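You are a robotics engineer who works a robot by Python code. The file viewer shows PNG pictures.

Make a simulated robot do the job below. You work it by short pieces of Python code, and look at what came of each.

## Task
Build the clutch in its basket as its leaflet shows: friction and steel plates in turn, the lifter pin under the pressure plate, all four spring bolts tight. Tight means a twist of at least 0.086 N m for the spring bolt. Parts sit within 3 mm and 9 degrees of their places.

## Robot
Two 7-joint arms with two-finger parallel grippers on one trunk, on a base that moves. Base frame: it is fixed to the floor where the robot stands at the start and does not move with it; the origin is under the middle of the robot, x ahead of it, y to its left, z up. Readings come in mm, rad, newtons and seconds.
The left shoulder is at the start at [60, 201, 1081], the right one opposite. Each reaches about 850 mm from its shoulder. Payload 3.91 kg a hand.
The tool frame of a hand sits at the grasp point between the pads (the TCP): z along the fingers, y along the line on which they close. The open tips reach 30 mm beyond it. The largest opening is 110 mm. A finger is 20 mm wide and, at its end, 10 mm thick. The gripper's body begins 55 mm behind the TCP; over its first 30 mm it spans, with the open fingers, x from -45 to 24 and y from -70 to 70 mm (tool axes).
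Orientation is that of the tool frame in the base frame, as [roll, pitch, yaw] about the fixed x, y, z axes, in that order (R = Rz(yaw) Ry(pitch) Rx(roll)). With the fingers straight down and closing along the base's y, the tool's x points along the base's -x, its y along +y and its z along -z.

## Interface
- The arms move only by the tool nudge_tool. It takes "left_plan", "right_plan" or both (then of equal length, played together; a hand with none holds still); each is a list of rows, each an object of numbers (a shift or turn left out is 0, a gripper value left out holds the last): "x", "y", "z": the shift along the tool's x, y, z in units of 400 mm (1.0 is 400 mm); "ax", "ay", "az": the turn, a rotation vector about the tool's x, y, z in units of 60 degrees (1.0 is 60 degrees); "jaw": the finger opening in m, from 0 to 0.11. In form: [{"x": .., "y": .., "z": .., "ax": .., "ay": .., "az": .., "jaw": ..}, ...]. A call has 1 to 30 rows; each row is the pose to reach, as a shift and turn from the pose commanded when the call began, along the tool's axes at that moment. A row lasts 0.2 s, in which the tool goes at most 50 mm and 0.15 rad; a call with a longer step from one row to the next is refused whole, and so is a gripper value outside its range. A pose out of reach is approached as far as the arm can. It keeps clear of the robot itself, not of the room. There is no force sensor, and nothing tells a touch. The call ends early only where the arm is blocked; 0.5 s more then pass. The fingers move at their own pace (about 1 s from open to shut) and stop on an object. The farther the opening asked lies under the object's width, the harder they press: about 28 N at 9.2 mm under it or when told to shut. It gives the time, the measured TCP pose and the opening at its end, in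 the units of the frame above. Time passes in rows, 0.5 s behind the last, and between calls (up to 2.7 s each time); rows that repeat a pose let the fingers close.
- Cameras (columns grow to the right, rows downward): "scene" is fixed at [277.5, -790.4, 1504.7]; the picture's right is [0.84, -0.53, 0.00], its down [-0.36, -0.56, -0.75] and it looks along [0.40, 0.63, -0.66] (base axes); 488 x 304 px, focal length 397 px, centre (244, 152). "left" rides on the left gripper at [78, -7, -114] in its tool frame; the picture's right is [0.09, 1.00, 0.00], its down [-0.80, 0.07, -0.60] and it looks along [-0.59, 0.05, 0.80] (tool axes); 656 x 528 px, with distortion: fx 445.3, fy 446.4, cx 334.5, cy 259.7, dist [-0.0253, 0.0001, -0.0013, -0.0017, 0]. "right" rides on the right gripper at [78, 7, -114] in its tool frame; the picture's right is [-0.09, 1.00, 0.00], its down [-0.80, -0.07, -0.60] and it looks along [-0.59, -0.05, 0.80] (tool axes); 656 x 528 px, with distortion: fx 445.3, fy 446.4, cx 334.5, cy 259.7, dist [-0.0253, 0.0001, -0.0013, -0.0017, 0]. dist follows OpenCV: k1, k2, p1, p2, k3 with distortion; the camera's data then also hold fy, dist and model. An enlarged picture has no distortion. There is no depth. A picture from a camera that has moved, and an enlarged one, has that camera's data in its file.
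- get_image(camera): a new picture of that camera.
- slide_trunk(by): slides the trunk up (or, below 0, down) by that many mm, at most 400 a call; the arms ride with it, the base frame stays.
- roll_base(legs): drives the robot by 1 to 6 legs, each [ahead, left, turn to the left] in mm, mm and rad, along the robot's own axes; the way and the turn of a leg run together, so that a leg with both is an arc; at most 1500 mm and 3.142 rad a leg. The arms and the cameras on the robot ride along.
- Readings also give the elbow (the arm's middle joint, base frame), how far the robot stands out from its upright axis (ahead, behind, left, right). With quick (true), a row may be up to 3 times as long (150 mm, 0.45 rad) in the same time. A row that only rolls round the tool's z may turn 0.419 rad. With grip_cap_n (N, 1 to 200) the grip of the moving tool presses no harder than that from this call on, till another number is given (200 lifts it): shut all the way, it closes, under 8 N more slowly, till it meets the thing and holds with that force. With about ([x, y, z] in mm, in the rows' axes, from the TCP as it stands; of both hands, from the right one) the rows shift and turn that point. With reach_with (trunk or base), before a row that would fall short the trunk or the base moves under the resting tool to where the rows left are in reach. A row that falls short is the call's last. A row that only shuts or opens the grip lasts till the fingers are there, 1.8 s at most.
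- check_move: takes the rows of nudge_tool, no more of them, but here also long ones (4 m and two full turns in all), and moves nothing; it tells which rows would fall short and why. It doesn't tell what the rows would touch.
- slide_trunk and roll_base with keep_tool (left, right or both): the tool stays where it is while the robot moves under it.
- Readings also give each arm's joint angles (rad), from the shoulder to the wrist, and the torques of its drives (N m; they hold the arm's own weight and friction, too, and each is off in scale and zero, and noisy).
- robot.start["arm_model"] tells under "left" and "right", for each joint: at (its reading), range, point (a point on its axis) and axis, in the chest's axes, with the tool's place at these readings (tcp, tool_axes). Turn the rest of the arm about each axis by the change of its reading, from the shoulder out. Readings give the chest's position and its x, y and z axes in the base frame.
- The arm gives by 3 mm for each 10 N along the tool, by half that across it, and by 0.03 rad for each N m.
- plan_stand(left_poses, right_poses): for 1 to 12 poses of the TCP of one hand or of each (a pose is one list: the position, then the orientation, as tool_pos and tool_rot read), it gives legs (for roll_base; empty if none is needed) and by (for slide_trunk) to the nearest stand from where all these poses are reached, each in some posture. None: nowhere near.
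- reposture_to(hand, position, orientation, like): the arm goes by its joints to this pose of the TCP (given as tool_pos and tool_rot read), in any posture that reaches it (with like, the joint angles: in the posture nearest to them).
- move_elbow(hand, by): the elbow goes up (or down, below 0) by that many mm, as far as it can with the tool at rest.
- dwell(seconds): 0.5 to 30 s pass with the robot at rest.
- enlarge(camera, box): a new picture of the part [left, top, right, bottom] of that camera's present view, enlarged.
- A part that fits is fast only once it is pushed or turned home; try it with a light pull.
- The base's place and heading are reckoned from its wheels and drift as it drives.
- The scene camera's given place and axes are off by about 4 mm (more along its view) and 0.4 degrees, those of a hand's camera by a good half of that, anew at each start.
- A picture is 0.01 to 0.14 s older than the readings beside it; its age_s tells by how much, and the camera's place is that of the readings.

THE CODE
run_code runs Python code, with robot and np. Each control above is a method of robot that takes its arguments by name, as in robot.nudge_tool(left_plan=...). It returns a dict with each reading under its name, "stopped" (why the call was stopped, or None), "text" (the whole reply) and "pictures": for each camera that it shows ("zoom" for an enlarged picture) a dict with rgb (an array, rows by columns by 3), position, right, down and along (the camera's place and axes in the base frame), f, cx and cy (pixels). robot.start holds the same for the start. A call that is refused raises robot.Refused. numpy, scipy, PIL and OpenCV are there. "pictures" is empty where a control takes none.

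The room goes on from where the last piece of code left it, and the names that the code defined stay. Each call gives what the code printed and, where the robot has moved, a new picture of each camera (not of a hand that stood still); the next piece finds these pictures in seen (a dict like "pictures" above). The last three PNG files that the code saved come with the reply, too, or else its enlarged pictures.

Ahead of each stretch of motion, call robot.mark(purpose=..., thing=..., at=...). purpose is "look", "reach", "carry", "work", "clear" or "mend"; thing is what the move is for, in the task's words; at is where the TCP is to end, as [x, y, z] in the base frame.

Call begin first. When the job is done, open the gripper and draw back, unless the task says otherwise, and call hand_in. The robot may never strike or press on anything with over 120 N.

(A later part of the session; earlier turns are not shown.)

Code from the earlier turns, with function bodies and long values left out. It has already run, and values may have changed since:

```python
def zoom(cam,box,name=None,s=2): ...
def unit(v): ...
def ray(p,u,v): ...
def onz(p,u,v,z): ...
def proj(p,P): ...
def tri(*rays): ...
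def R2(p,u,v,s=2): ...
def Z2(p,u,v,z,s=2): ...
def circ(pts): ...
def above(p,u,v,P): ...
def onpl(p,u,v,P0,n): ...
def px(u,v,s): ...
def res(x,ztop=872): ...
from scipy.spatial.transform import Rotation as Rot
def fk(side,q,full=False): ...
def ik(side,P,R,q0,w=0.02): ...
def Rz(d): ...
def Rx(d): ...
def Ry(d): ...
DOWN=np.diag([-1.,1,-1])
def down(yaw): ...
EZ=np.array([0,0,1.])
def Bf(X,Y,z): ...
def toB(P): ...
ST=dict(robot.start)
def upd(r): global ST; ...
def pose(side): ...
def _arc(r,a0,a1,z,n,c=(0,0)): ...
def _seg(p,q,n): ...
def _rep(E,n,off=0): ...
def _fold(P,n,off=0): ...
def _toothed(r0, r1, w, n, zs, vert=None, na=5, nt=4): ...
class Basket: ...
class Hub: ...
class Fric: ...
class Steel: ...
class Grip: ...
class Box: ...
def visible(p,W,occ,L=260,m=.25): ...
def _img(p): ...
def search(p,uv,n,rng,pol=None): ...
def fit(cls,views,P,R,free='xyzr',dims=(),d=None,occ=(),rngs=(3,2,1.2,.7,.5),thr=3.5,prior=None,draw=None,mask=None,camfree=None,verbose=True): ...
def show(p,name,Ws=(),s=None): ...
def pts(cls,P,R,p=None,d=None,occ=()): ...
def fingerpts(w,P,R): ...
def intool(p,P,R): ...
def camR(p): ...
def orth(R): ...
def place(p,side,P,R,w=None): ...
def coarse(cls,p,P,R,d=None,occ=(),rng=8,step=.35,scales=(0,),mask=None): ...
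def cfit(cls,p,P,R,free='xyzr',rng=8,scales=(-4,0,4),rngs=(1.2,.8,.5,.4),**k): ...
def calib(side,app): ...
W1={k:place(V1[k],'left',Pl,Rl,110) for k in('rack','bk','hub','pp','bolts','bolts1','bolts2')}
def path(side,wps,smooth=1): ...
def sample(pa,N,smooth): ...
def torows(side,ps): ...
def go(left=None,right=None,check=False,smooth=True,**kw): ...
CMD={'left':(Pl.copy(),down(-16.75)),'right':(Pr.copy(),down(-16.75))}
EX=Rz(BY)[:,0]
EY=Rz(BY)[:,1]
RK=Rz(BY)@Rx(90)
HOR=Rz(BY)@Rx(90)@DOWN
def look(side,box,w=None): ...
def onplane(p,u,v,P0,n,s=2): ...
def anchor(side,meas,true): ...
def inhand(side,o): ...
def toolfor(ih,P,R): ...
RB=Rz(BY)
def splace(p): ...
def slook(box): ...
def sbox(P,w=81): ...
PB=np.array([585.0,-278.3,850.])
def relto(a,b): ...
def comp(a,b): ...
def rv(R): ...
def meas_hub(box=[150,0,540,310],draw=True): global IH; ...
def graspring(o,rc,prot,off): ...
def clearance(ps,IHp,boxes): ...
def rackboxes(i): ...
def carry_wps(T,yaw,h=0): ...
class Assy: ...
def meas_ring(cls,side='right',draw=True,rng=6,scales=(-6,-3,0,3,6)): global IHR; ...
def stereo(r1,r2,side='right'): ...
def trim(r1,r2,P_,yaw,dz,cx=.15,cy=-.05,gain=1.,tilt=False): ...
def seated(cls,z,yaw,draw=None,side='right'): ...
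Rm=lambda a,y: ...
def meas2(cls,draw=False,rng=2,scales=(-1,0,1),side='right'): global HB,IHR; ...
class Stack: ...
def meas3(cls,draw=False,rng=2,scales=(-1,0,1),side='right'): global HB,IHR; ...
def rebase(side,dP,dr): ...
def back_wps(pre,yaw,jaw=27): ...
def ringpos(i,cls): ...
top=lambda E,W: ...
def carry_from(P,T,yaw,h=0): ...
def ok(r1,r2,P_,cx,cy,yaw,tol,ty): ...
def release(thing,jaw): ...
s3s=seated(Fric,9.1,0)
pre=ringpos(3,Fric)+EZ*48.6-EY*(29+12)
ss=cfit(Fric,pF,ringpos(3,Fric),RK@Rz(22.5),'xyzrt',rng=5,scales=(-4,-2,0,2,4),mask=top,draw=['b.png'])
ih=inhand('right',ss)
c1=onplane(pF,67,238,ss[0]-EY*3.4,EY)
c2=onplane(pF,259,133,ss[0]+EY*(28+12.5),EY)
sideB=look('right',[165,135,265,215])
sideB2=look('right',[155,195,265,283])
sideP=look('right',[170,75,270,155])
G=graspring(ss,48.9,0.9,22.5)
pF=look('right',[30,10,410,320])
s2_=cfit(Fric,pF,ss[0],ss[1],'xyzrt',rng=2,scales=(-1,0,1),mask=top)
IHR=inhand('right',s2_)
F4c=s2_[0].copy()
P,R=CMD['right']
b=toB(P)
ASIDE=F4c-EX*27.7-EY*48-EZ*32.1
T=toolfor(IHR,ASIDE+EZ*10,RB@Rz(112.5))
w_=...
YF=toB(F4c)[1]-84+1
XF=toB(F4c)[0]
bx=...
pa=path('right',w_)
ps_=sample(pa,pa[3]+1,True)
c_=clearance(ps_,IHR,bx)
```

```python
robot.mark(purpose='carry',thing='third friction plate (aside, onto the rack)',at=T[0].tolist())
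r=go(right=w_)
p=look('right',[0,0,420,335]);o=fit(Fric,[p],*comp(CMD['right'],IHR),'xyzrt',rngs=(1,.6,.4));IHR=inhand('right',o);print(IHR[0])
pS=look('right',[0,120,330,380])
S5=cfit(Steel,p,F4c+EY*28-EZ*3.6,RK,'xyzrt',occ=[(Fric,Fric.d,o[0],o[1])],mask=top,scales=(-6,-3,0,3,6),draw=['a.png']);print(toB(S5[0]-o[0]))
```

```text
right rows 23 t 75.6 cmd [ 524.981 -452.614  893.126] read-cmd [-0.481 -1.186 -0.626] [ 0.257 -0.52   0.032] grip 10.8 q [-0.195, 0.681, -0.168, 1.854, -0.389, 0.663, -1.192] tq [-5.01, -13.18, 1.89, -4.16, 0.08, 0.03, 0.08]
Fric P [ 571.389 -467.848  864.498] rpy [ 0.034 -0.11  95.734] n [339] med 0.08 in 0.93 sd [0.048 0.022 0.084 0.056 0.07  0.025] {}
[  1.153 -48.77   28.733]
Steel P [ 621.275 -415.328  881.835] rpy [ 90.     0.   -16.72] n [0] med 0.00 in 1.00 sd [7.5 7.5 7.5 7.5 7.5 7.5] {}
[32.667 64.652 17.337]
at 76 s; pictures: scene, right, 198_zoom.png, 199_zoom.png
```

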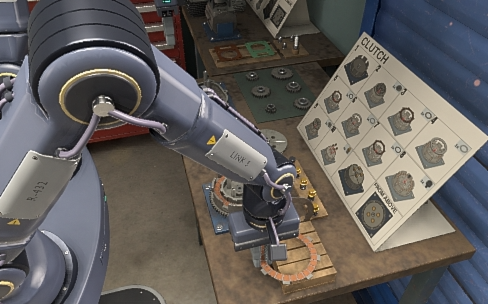

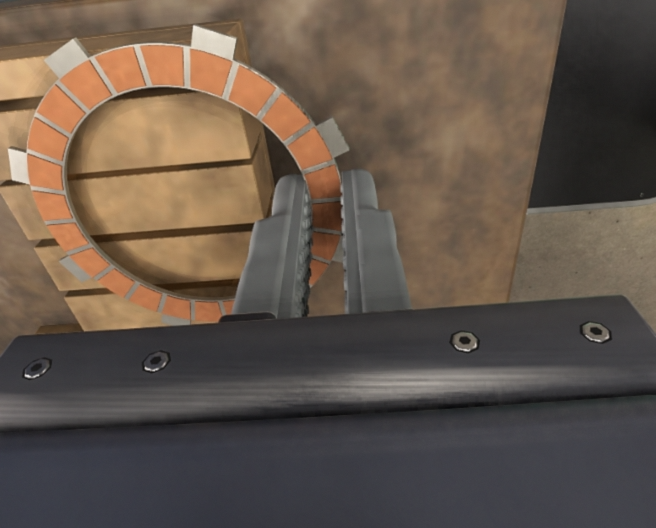

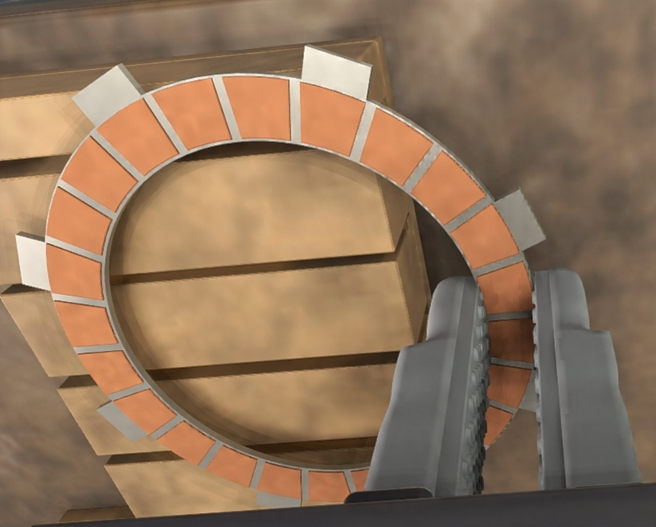

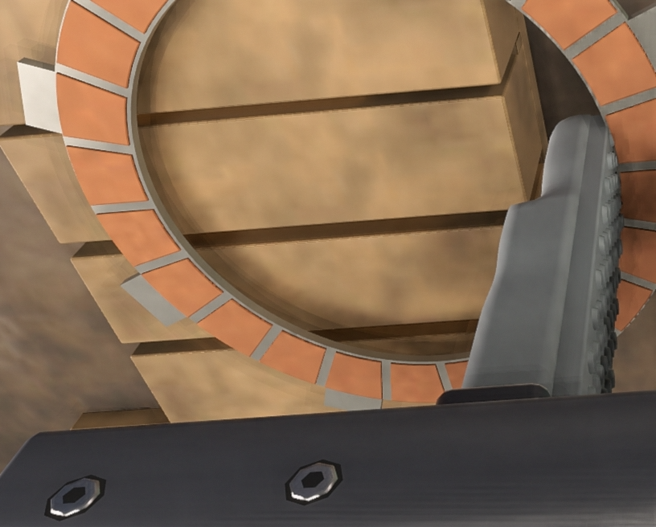

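```python
for z in(852,855,858):
    Q=np.array([toB(onz(pS,u,v,z)-o[0]) for u,v in[(502,96),(0,138),(525,203),(60,243),(70,256),(132,356)]]);print(z,Q[:,:2].round(1).tolist(),Q[1,0]-Q[0,0],Q[3,0]-Q[2,0],(Q[5,1]-Q[1,1])/2)
for z in(846,848.6,851): print(z,np.linalg.norm(Z2(W1['rack'],1206,204,z)-Z2(W1['rack'],1226,812,z)),np.linalg.norm(Z2(W1['rack'],1119,197,z)-Z2(W1['rack'],530,146,z))/3)
```

```text
852 [[-21.8, -8.5], [77.2, -8.9], [-21.7, 15.2], [78.1, 15.9], [77.7, 19.3], [77.5, 48.0]] 98.98365062796964 99.75430229553412 28.433135971093016
855 [[-22.5, -9.8], [74.6, -10.2], [-22.4, 13.5], [75.4, 14.1], [75.0, 17.4], [74.8, 45.6]] 97.04223733133824 97.79777384215717 27.875463386893436
858 [[-23.2, -11.2], [71.9, -11.5], [-23.1, 11.7], [72.7, 12.3], [72.3, 15.5], [72.2, 43.1]] 95.10082403470678 95.84124538878021 27.317790802693846
846 100.55592538957926 28.36721714381549
848.6 99.90263997930069 28.182922792006185
851 99.29960729288976 28.012804928797568
at 76 s; pictures: none, as the robot has not moved
```

```python
P,R=CMD['right'];Pd=P-EZ*11.3
ASIDEP=(Pd.copy(),R.copy());IH4=IHR
robot.mark(purpose='carry',thing='third friction plate (aside, onto the rack)',at=Pd.tolist())
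r=go(right=[dict(P=Pd+EZ*3,v=5),dict(P=Pd,v=2.5),dict(jaw=20,n=2)])
p=look('right',[0,0,420,335]);o4=fit(Fric,[p],*comp(CMD['right'],IHR),'xyzrt',rngs=(1.5,1,.6,.4),draw=['a.png']);print(inhand('right',o4)[0])
S5r=F4c+EY*27.9-EZ*3.7-EX*.5
pre=S5r+EZ*46.6-EY*(29+12);tb=toB(pre);b=toB(Pd)
w_=[dict(P=Pd+EZ*14,v=12),dict(P=Pd+EZ*40,R=Rm(86,80),jaw=27),dict(P=Bf(tb[0]-42,tb[1]-32,950),R=Rm(55,35)),dict(P=Bf(tb[0]-10,tb[1]-30,948),R=Rm(20,5)),dict(P=pre-EY*18+EZ*2,R=HOR),dict(P=pre,v=16)]
bx[0]=((XF-90,YF-25,800),(XF+50,YF+128,857))
pa=path('right',w_);ps_=sample(pa,pa[3]+1,True);print(clearance(ps_,None,bx))
```

```text
right rows 6 t 76.9 cmd [ 524.981 -452.614  881.826] read-cmd [-0.181 -0.186 -0.426] [ 0.291 -0.411  0.033] grip 19.7 q [-0.188, 0.709, -0.171, 1.852, -0.394, 0.637, -1.187] tq [-5.13, -13.8, 1.64, -3.55, 0.04, -0.03, 0.05]
Fric P [ 571.399 -467.882  852.745] rpy [ 0.173  0.046 95.73 ] n [388] med 0.08 in 0.92 sd [0.036 0.021 0.061 0.048 0.062 0.025] {}
[  1.183 -48.788  29.186]
[ 0.743 14.425 30.243 35.464 37.998 40.791 43.86  43.543 39.062 35.963 33.895 32.669 32.446 33.158 34.658 36.684 35.934 33.259 21.03  15.599  8.1  ]
at 77 s; pictures: scene, right, a.png
```

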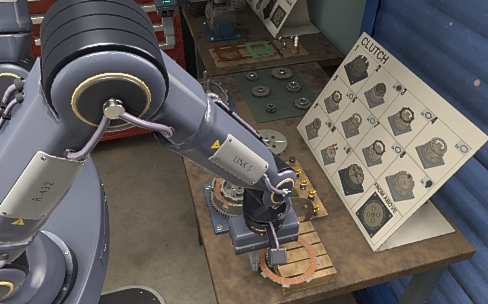

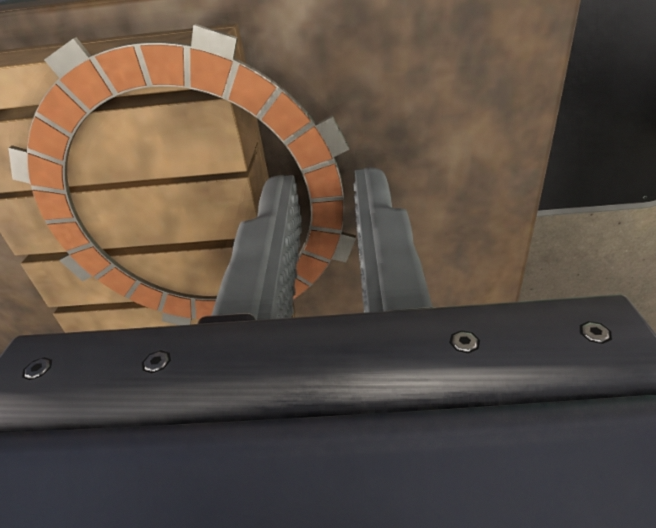

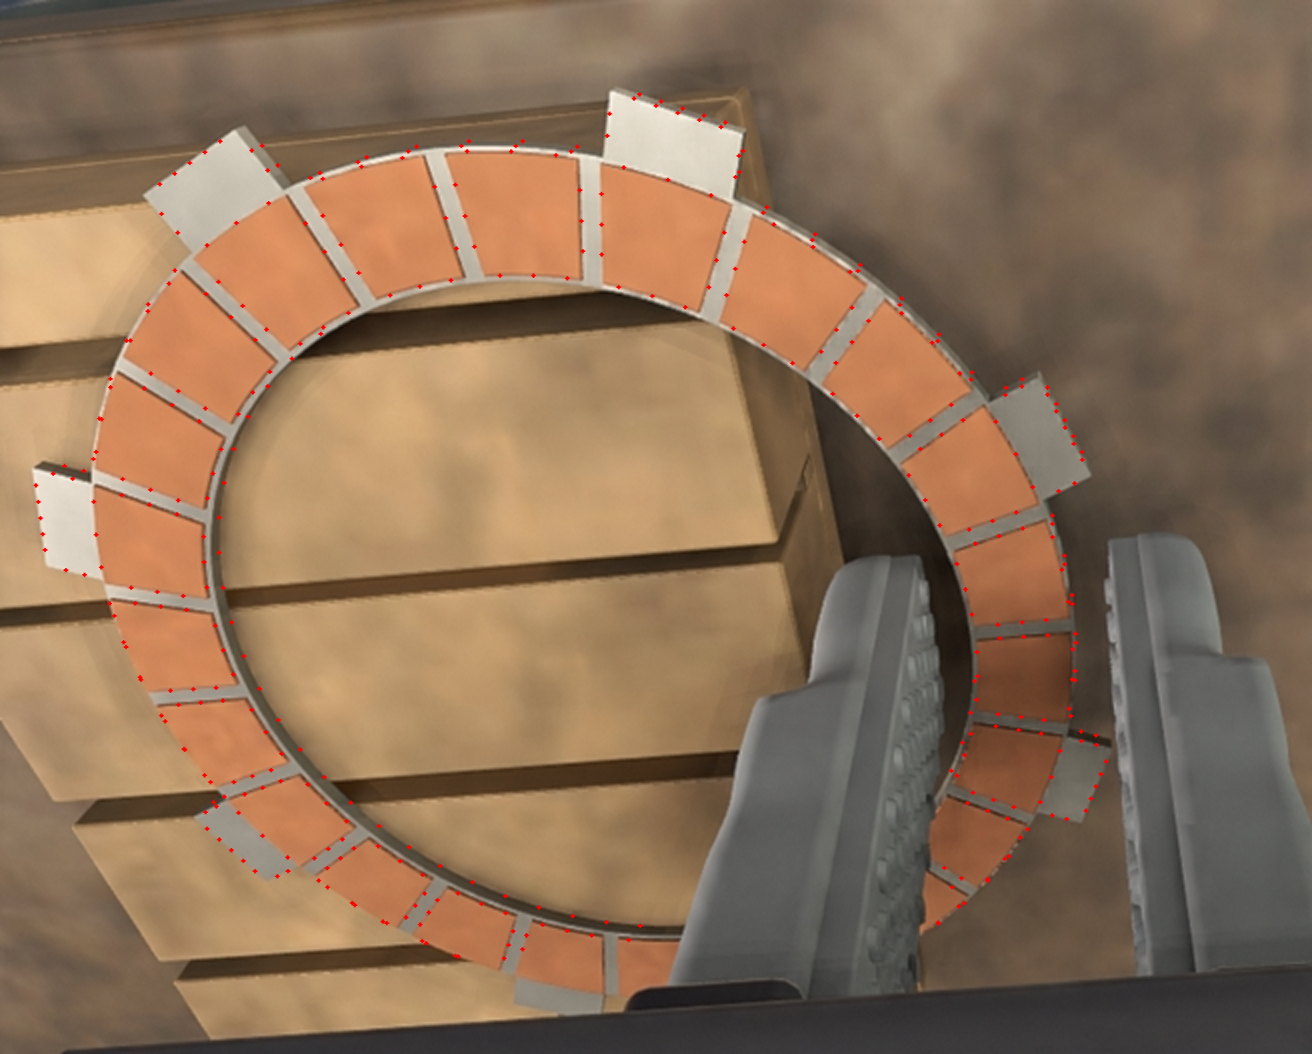

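```python
ASIDE_read=(pose('right')[0]-CMD['right'][0],rv(pose('right')[1]@CMD['right'][1].T))
robot.mark(purpose='reach',thing='second steel plate',at=pre.tolist())
r=go(right=w_)
pF=look('right',[50,10,410,300])
ss=cfit(Steel,pF,S5r,RK,'xyzrt',rng=5,scales=(-4,-2,0,2,4),mask=top,draw=['b.png'])
ih=inhand('right',ss);print(ih[0],rv(DOWN.T@ih[1]))
```

```text
right rows 21 t 81.6 cmd [ 607.515 -442.215  929.731] read-cmd [ 0.785 -1.385 -0.631] [ 0.257 -0.496 -0.158] grip 27.0 q [0.478, 1.129, 0.154, 1.319, 0.949, 1.464, -0.892] tq [-5.47, -18.1, 3.81, -2.33, 0.75, 0.74, 0.01]
Steel P [ 619.053 -403.226  882.149] rpy [ 89.499   0.487 -16.565] n [165] med 0.06 in 0.91 sd [0.078 0.13  0.041 0.184 0.143 0.058] {}
[  0.166 -47.583  40.661] [-0.501  0.157 -0.487]
at 82 s; pictures: scene, right, b.png
```

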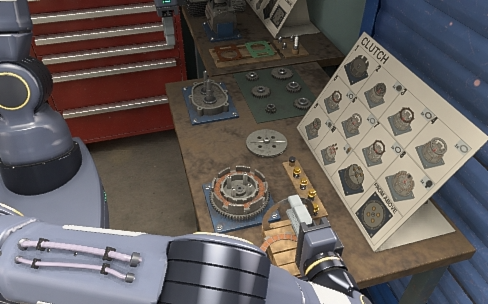

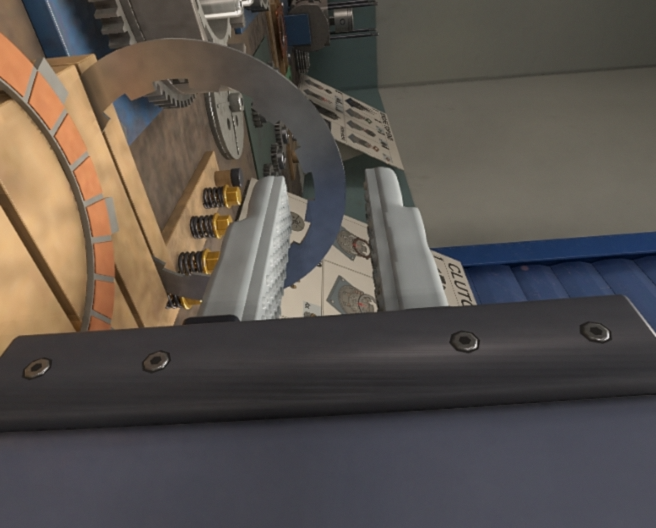

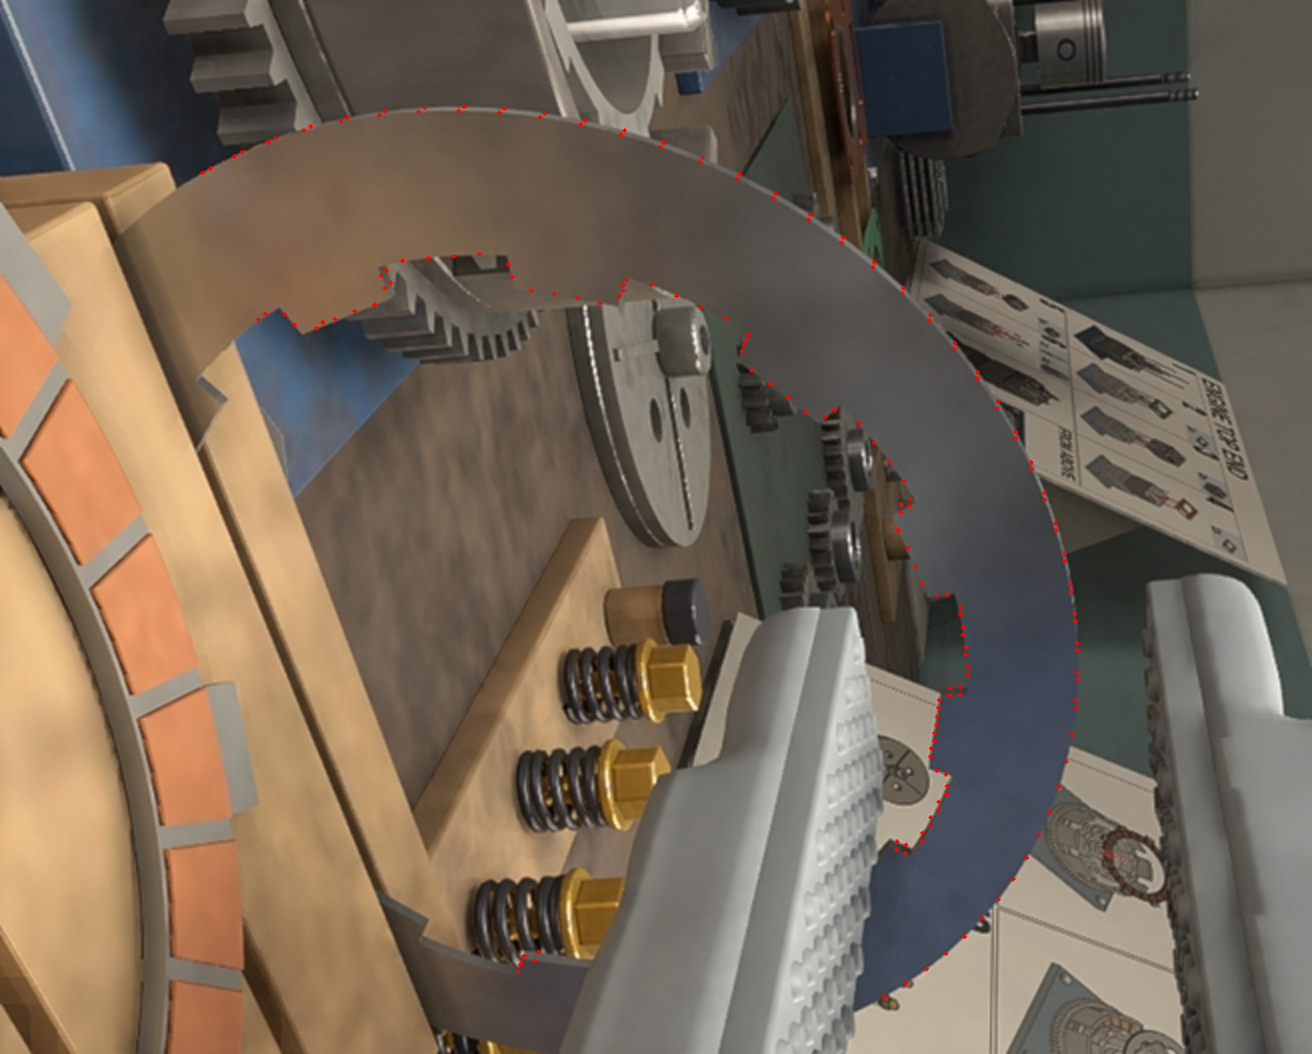

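```python
G=graspring(ss,46.8,1.0,0);print(toB(G[0]-CMD['right'][0]))
robot.mark(purpose='reach',thing='second steel plate',at=G[0].tolist())
r=go(right=[dict(P=G[0],R=G[1],v=6),dict(n=1),dict(jaw=9,n=3)])
pF=look('right',[30,10,410,320]);s2_=cfit(Steel,pF,ss[0],ss[1],'xyzrt',rng=2,scales=(-1,0,1),mask=top);IHR=inhand('right',s2_);print(IHR[0],rv(DOWN.T@IHR[1]))
assert 27.5<IHR[0][2]<29.8 and 13.5<ST['right_grip_width']<17
rebase('right',[0.5,-.5,-4.5],[0,0,0]);P,R=CMD['right'];b=toB(P)
T=toolfor(IHR,PB+RB@np.array([-.3,-.2,40]),RB@Rz(.55));tb=toB(T[0])
w_=[dict(P=P+EZ*8,v=6),dict(P=P+EZ*46,v=18),dict(P=Bf(b[0]-12,b[1]+35,1000),R=Rm(30,0)),dict(P=Bf(tb[0]+22,tb[1]-55,990),R=Rm(70,0)),dict(P=T[0]+EZ*24,R=T[1],v=40),dict(P=T[0],v=18)]
bx=[((XF-90,YF-25,800),(XF+50,YF+128,853)),((578,-160,800),(703,-36,876)),((615,-123,800),(665,-73,888)),((765,-195,800),(810,-10,862))]
pa=path('right',w_);ps_=sample(pa,pa[3]+1,True);c_=clearance(ps_,IHR,bx);print(c_)
assert c_[5:-1].min()>9
robot.mark(purpose='carry',thing='second steel plate',at=T[0].tolist())
r=go(right=w_)
Assy.d['stack']=12.
r1,r2,P_=meas3(Steel,rng=6,scales=(-6,-3,0,3,6),draw=True)
```

```text
[ 0.311 12.072 -0.533]
right rows 8 t 83.8 cmd [ 611.286 -430.743  929.198] read-cmd [-1.786 -1.357  1.402] [ 0.191 -0.267 -0.373] grip 15.1 q [0.459, 1.124, 0.157, 1.34, 0.958, 1.431, -0.885] tq [-5.93, -18.51, 4.21, -2.5, 0.88, 0.92, 0.04]
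Steel P [ 619.598 -403.542  882.462] rpy [ 89.882   0.525 -16.414] n [135] med 0.05 in 0.96 sd [0.077 0.105 0.042 0.133 0.117 0.061] {}
[ -0.609 -46.483  28.85 ] [ 0.381  0.151 -0.037]
[ 0.     0.     0.     7.335 14.271 20.651 28.916 37.866 41.97  46.407 52.486 57.012 58.318 51.731 38.282 26.127  9.341  0.659]
right rows 18 t 88.0 cmd [ 596.967 -233.379  918.538] read-cmd [-1.167  0.079  4.162] [ 0.098 -0.29  -0.287] grip 15.1 q [-0.855, 0.995, -0.436, 1.51, 0.084, 0.876, 0.506] tq [-4.89, -15.52, -0.11, -5.37, 0.1, 0.07, 0.07]
anchor right [0.116 1.603 0.416] [ 0.129 -0.293 -0.15 ]
IH [ -0.563 -46.447  28.963] [0.581 0.187 0.165]
hand  [-0.696  1.505 40.137] [ 0.408 -0.206  0.601]
scene [-0.625  0.837 40.497] [ 0.425 -0.19   0.562]  hub {'hx': np.float64(-0.3213074442511862), 'hy': np.float64(-0.1735870705084335), 'hz': 1.4, 'hr': np.float64(0.5477460114426361), 'stack': 12.0}
tips z [39.072 38.975 38.934 38.836]
stereo [-0.508  1.405 39.879] [0.04 0.04] scale 1.002
at 88 s; pictures: scene, right, b.png, a.png
```

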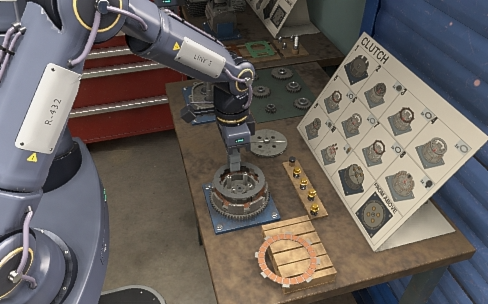

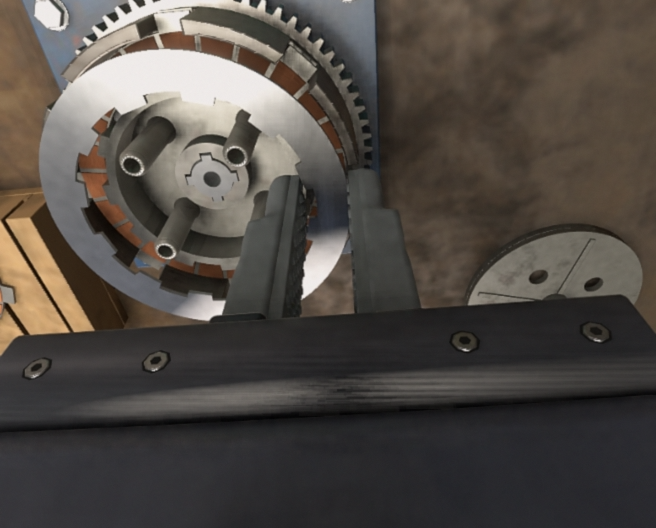

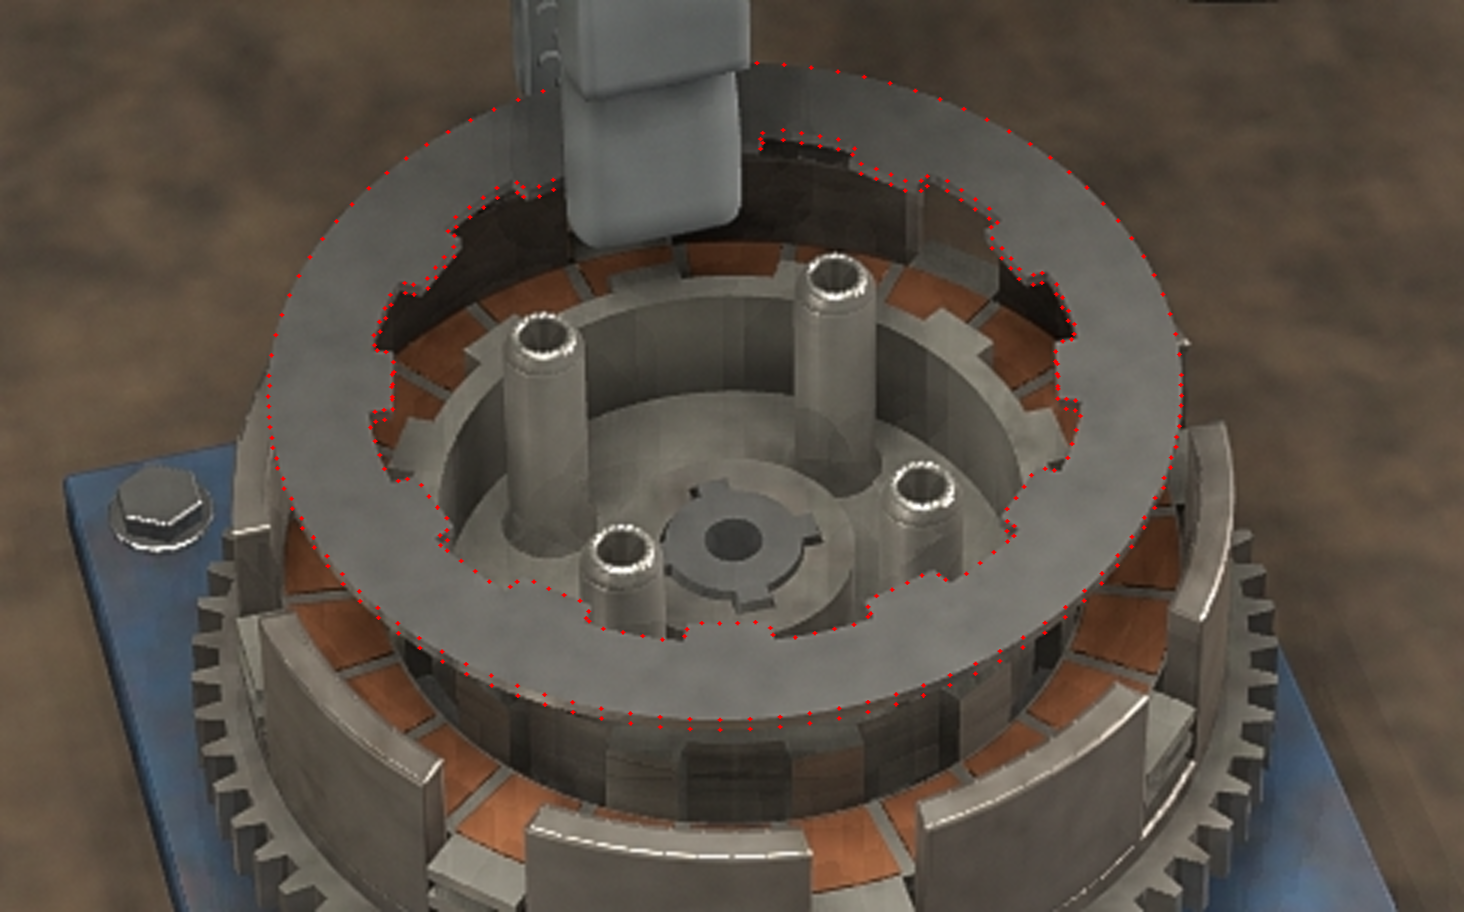

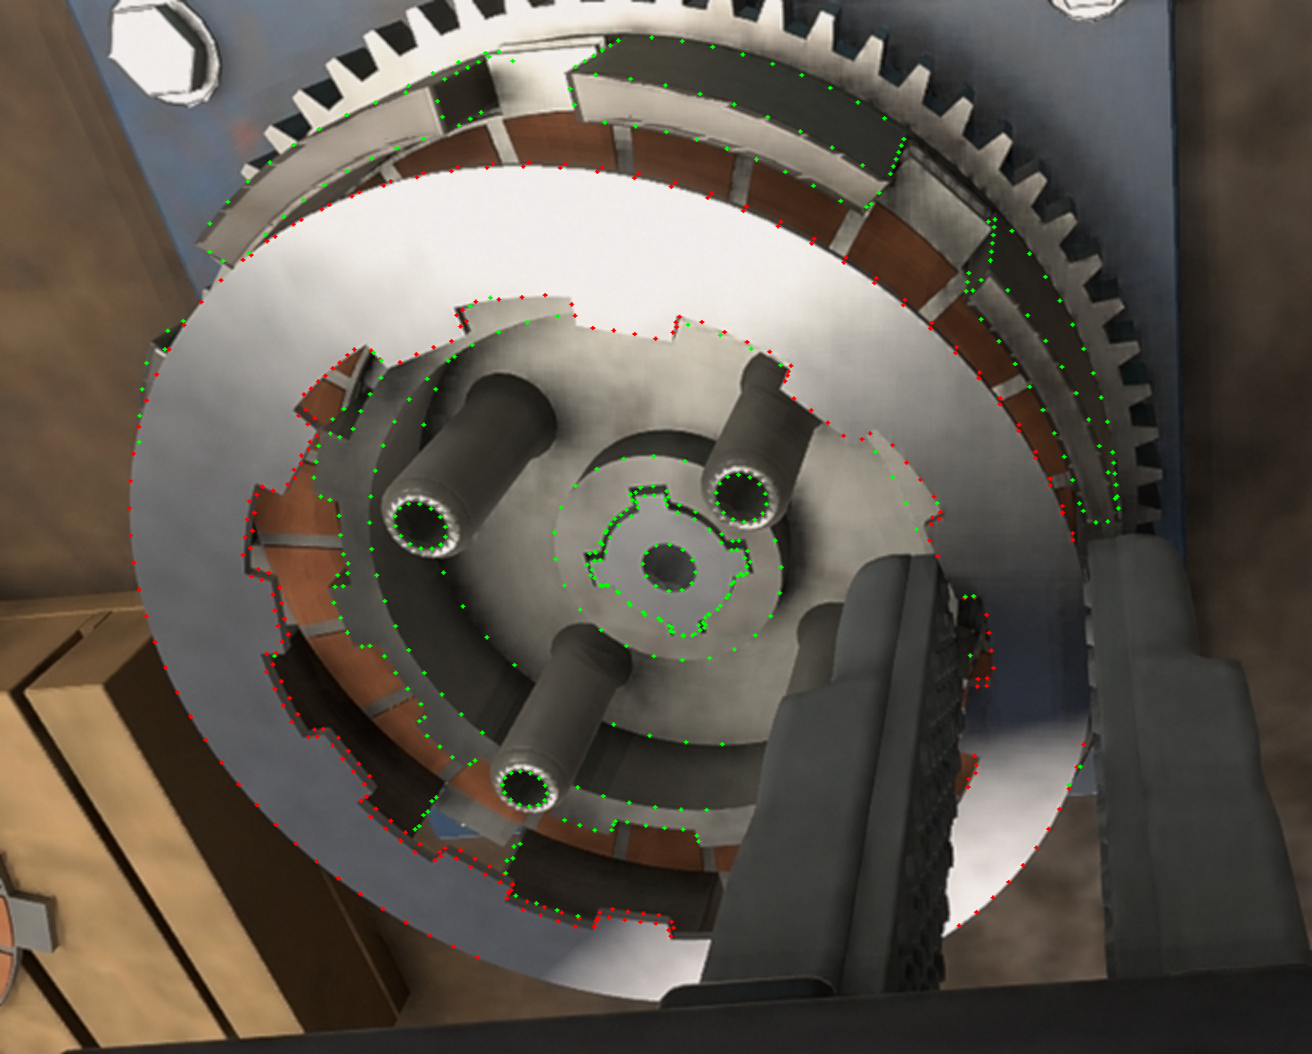

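```python
T=trim(r1,r2,P_,.58,-10.7,cx=-.3,cy=-.2,gain=.6)
robot.mark(purpose='carry',thing='second steel plate',at=T[0].tolist())
r=go(right=[dict(P=T[0]+EZ*3,R=T[1],v=4),dict(P=T[0],v=2)])
r1,r2,P_=meas3(Steel)
if ok(r1,r2,P_,Assy.d['hx'],Assy.d['hy'],.56,.38,.9): release('second steel plate',22)
```

```text
right rows 5 t 89.9 cmd [ 596.927 -232.735  908.254] read-cmd [-1.627 -2.165  4.246] [-0.031  0.004 -0.136] grip 15.1 q [-0.845, 1.014, -0.431, 1.515, 0.087, 0.85, 0.501] tq [-4.51, -16.77, -0.28, -4.88, 0.04, -0.04, -0.01]
anchor right [ 0.168 -0.727  0.043] [0.307 0.02  0.05 ]
IH [ -0.57  -46.409  28.981] [0.545 0.25  0.124]
hand  [-0.207  0.079 29.227] [ 0.659 -0.036  0.608]
scene [-0.119 -0.528 30.449] [ 0.374 -0.145  0.588]  hub {'hx': np.float64(-0.3210013080948769), 'hy': np.float64(-0.19130296320986553), 'hz': 1.4, 'hr': np.float64(0.5658390623886858), 'stack': 12.0}
tips z [28.316 28.38  28.215 28.278]
stereo [-0.118  0.204 29.52 ] [0.23 0.23] scale 0.9986
off 0.44489973655457915 0.037730766434355134
at 90 s; pictures: scene, right, 214_zoom.png, 215_zoom.png
```

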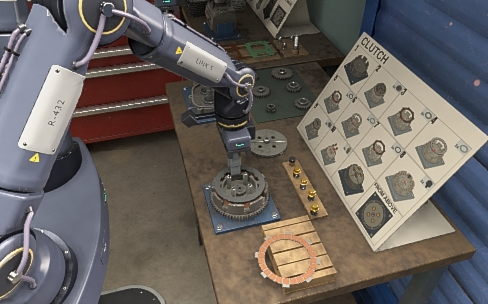

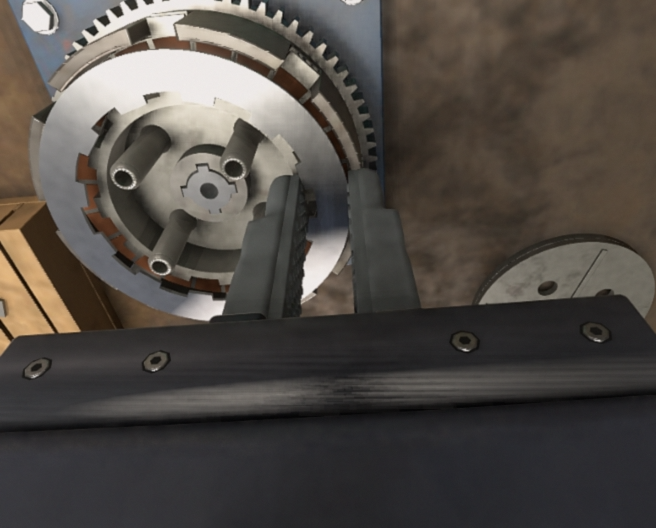

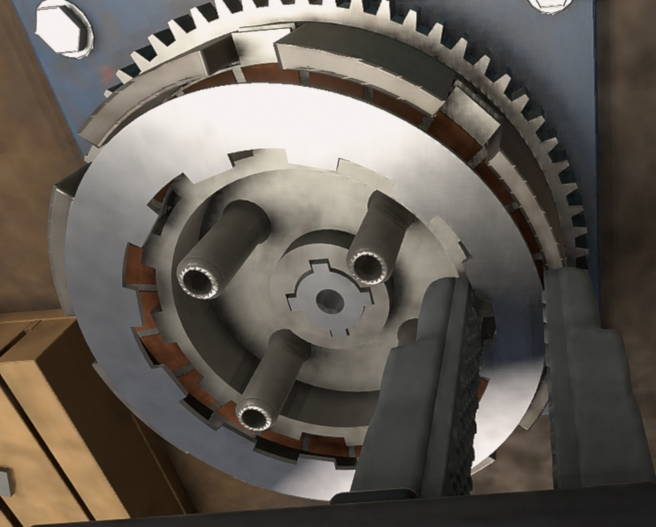

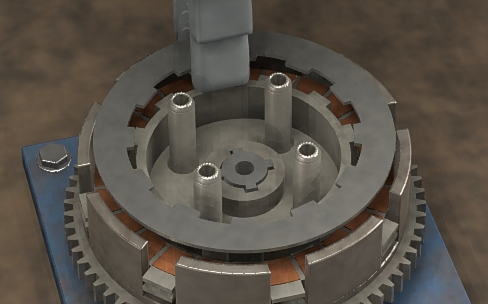

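```python
release('second steel plate',22)
s4s=seated(Steel,12.,.5)
```

```text
right rows 2 t 91.3 cmd [ 597.095 -233.462  908.297] read-cmd [-0.695 -1.038  4.903] [-0.305  0.094 -0.185] grip 22.3 q [-0.843, 1.014, -0.431, 1.511, 0.086, 0.853, 0.501] tq [-4.67, -15.8, -0.3, -5.03, 0.04, 0.04, 0.03]
anchor right [ 0.728 -0.352  0.322] [0.012 0.159 0.027]
Steel P [ 584.219 -278.695  861.695] rpy [  0.031   0.095 -15.932] n [170, 151] med 0.06 in 0.90 sd [0.022 0.023 0.04  0.051 0.052 0.046] {}
seated [-0.634 -0.603 11.695] [0.031 0.095 0.788]
at 91 s; pictures: scene, right, b.png
```

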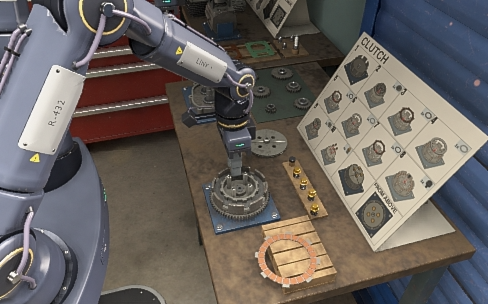

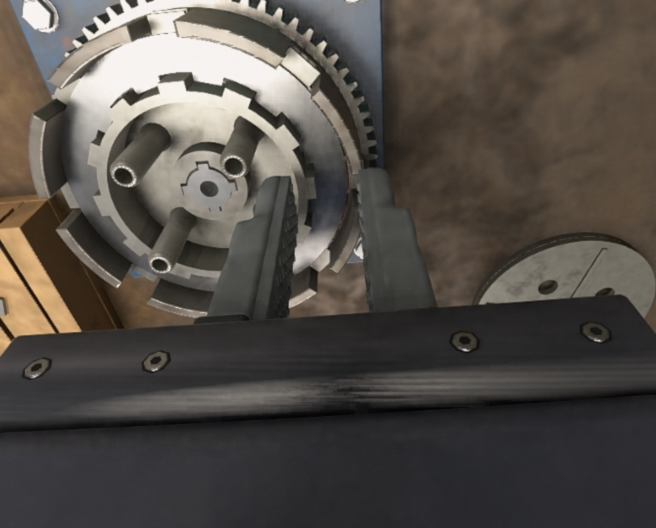

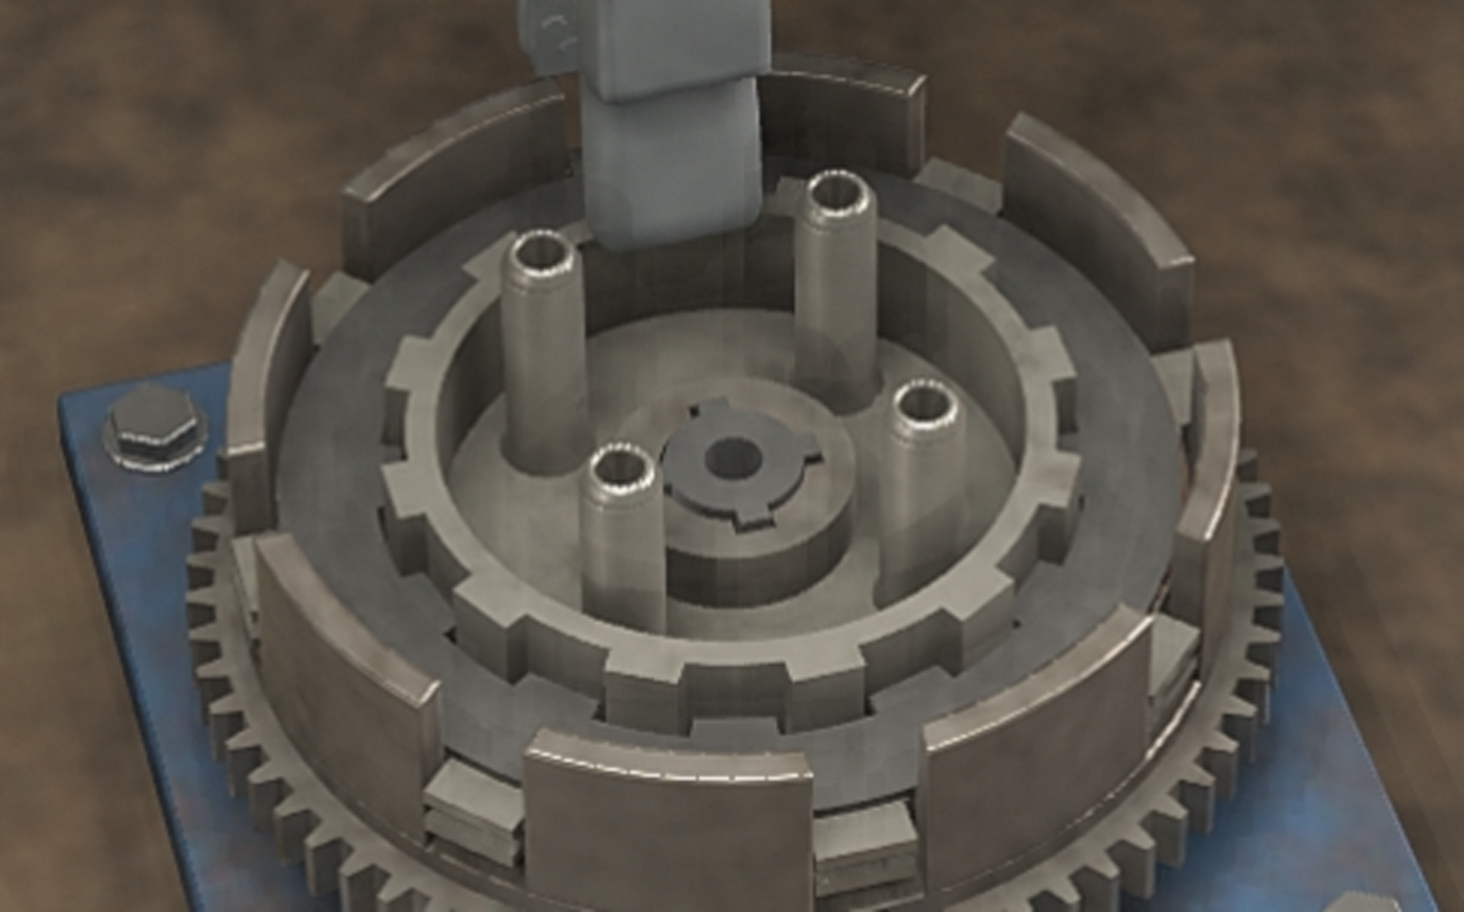

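```python
rebase('right',[-1.5,-.8,4.3],[-.2,0,-.17])
Pa=ASIDEP[0]+[-.3,-.7,-.5];Ra=Rot.from_rotvec([.27,-.46,.03],degrees=True).as_matrix()@ASIDEP[1]
P,R=CMD['right']
w_=[dict(P=P+EZ*20,v=16),dict(P=P+EZ*52-EY*30,R=Rm(90,12),v=40),dict(P=Pa+EZ*62+EY*45,R=Rm(90,72)),dict(P=Pa+EZ*34,R=Ra),dict(P=Pa+EZ*14,v=16)]
pa=path('right',w_);ps_=sample(pa,pa[3]+1,True);print(clearance(ps_,None,[(lo,(hi[0],hi[1],hi[2]+4)) for lo,hi in bx]))
robot.mark(purpose='reach',thing='third friction plate',at=(Pa+EZ*14).tolist())
r=go(right=w_)
p=look('right',[0,0,420,335]);o4=cfit(Fric,p,o4[0],o4[1],'xyzrt',rng=4,scales=(-3,0,3),draw=['a.png']);print(inhand('right',o4)[0])
```

```text
[ 0.    14.611 34.033 41.452 38.84  36.227 33.791 38.655 40.85  46.126 58.169 52.705 41.647 30.071 15.934  8.427]
right rows 16 t 94.9 cmd [ 524.681 -453.314  895.326] read-cmd [-0.681 -1.686  1.274] [-0.222 -0.356  0.056] grip 22.3 q [-0.201, 0.672, -0.169, 1.857, -0.396, 0.665, -1.187] tq [-5.12, -13.62, 1.45, -3.71, 0.0, -0.02, 0.09]
Fric P [ 571.159 -467.772  851.325] rpy [ 0.034 -0.456 95.579] n [401] med 0.08 in 0.89 sd [0.037 0.022 0.072 0.054 0.064 0.025] {}
[  0.749 -48.297  44.409]
at 95 s; pictures: scene, right, a.png
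```

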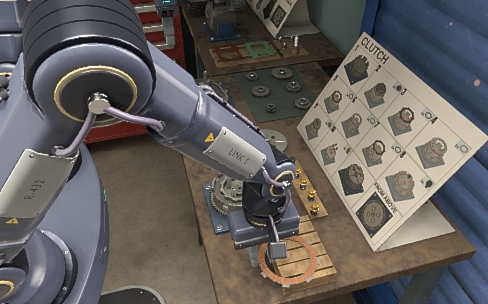

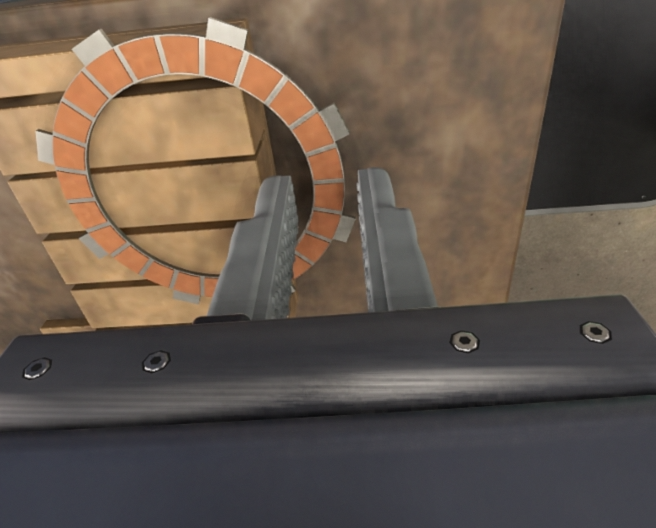

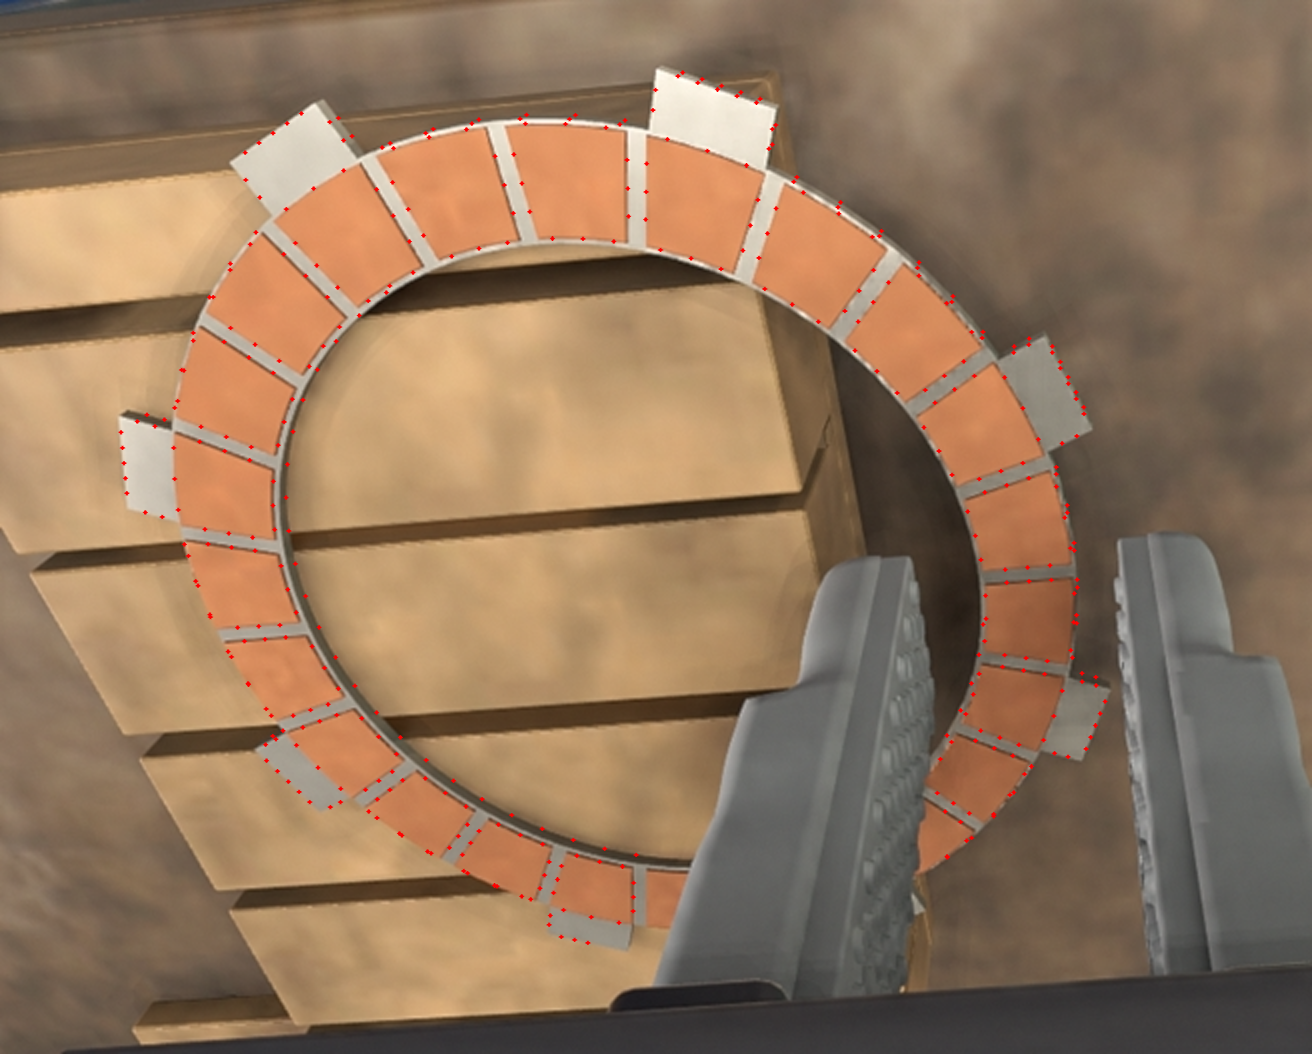

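```python
G=graspring(o4,48.75,0.9,22.5);print(toB(G[0]-CMD['right'][0]))
robot.mark(purpose='reach',thing='third friction plate',at=G[0].tolist())
r=go(right=[dict(P=G[0],v=6),dict(n=1),dict(jaw=7.5,n=3)])
p=look('right',[0,0,420,335]);s2_=cfit(Fric,p,o4[0],o4[1],'xyzrt',rng=2,scales=(-1,0,1));IHR=inhand('right',s2_);print(IHR[0],rv(DOWN.T@IHR[1]@Rz(-22.5)))
assert 27.5<IHR[0][2]<30 and 9.5<ST['right_grip_width']<13
rebase('right',[0.5,-.5,-3],[0,0,0]);P,R=CMD['right']
T=toolfor(IHR,PB+RB@np.array([-.1,-.1,41]),RB@Rz(45))
w_=[dict(P=P+EZ*8,v=7),dict(P=P+EZ*52+EY*25,R=Rm(90,80),v=30),dict(P=T[0]+EZ*28-EY*30,R=Rm(90,30)),dict(P=T[0]+EZ*16,R=T[1],v=30),dict(P=T[0],v=14)]
pa=path('right',w_);ps_=sample(pa,pa[3]+1,True);c_=clearance(ps_,IHR,bx[1:]);print(c_)
assert c_[:-2].min()>9
robot.mark(purpose='carry',thing='third friction plate',at=T[0].tolist())
r=go(right=w_)
Assy.d['stack']=13.4
r1,r2,P_=meas3(Fric,rng=6,scales=(-6,-3,0,3,6))
```

```text
[  0.027  -0.512 -14.727]
right rows 8 t 97.1 cmd [ 524.559 -453.812  880.6  ] read-cmd [-0.359 -0.988  0.   ] [-0.298 -0.213  0.058] grip 10.4 q [-0.192, 0.709, -0.175, 1.855, -0.403, 0.628, -1.18] tq [-4.71, -13.42, 1.71, -3.72, 0.03, -0.02, 0.02]
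Fric P [ 571.644 -467.297  852.333] rpy [-0.078 -0.507 95.654] n [335] med 0.08 in 0.92 sd [0.048 0.023 0.078 0.055 0.07  0.026] {}
[ -0.499 -48.729  28.689] [0.61  0.012 0.012]
[60.141 57.988 52.042 43.948 32.821 31.645 25.054 23.467 26.075 27.86  20.557  8.118  1.402]
right rows 13 t 100.1 cmd [ 579.446 -229.635  919.168] read-cmd [-0.646  0.335  4.132] [-0.113  0.001  0.167] grip 10.4 q [-0.85, 0.96, -0.38, 1.571, 0.009, 0.848, 0.192] tq [-4.72, -15.63, 0.27, -5.03, 0.0, 0.01, 0.01]
anchor right [ 0.698  1.185 -1.048] [-0.09   0.117  0.246]
IH [ -0.513 -48.809  28.956] [ 0.436  0.171 22.457]
hand  [ 0.423  1.189 39.752] [-0.342  0.165 45.189]
scene [-0.113 -1.302 42.036] [-0.241  0.182 45.238]  hub {'hx': np.float64(-0.31965421823223544), 'hy': np.float64(-0.17456273519453194), 'hz': 1.4, 'hr': np.float64(0.5616970828802057), 'stack': 13.4}
tips z [38.295 37.911 38.335 37.951]
stereo [ 0.548  1.137 39.505] [0.04 0.04] scale 1.0016
at 100 s; pictures: scene, right, 226_zoom.png, 228_zoom.png, 229_zoom.png
```

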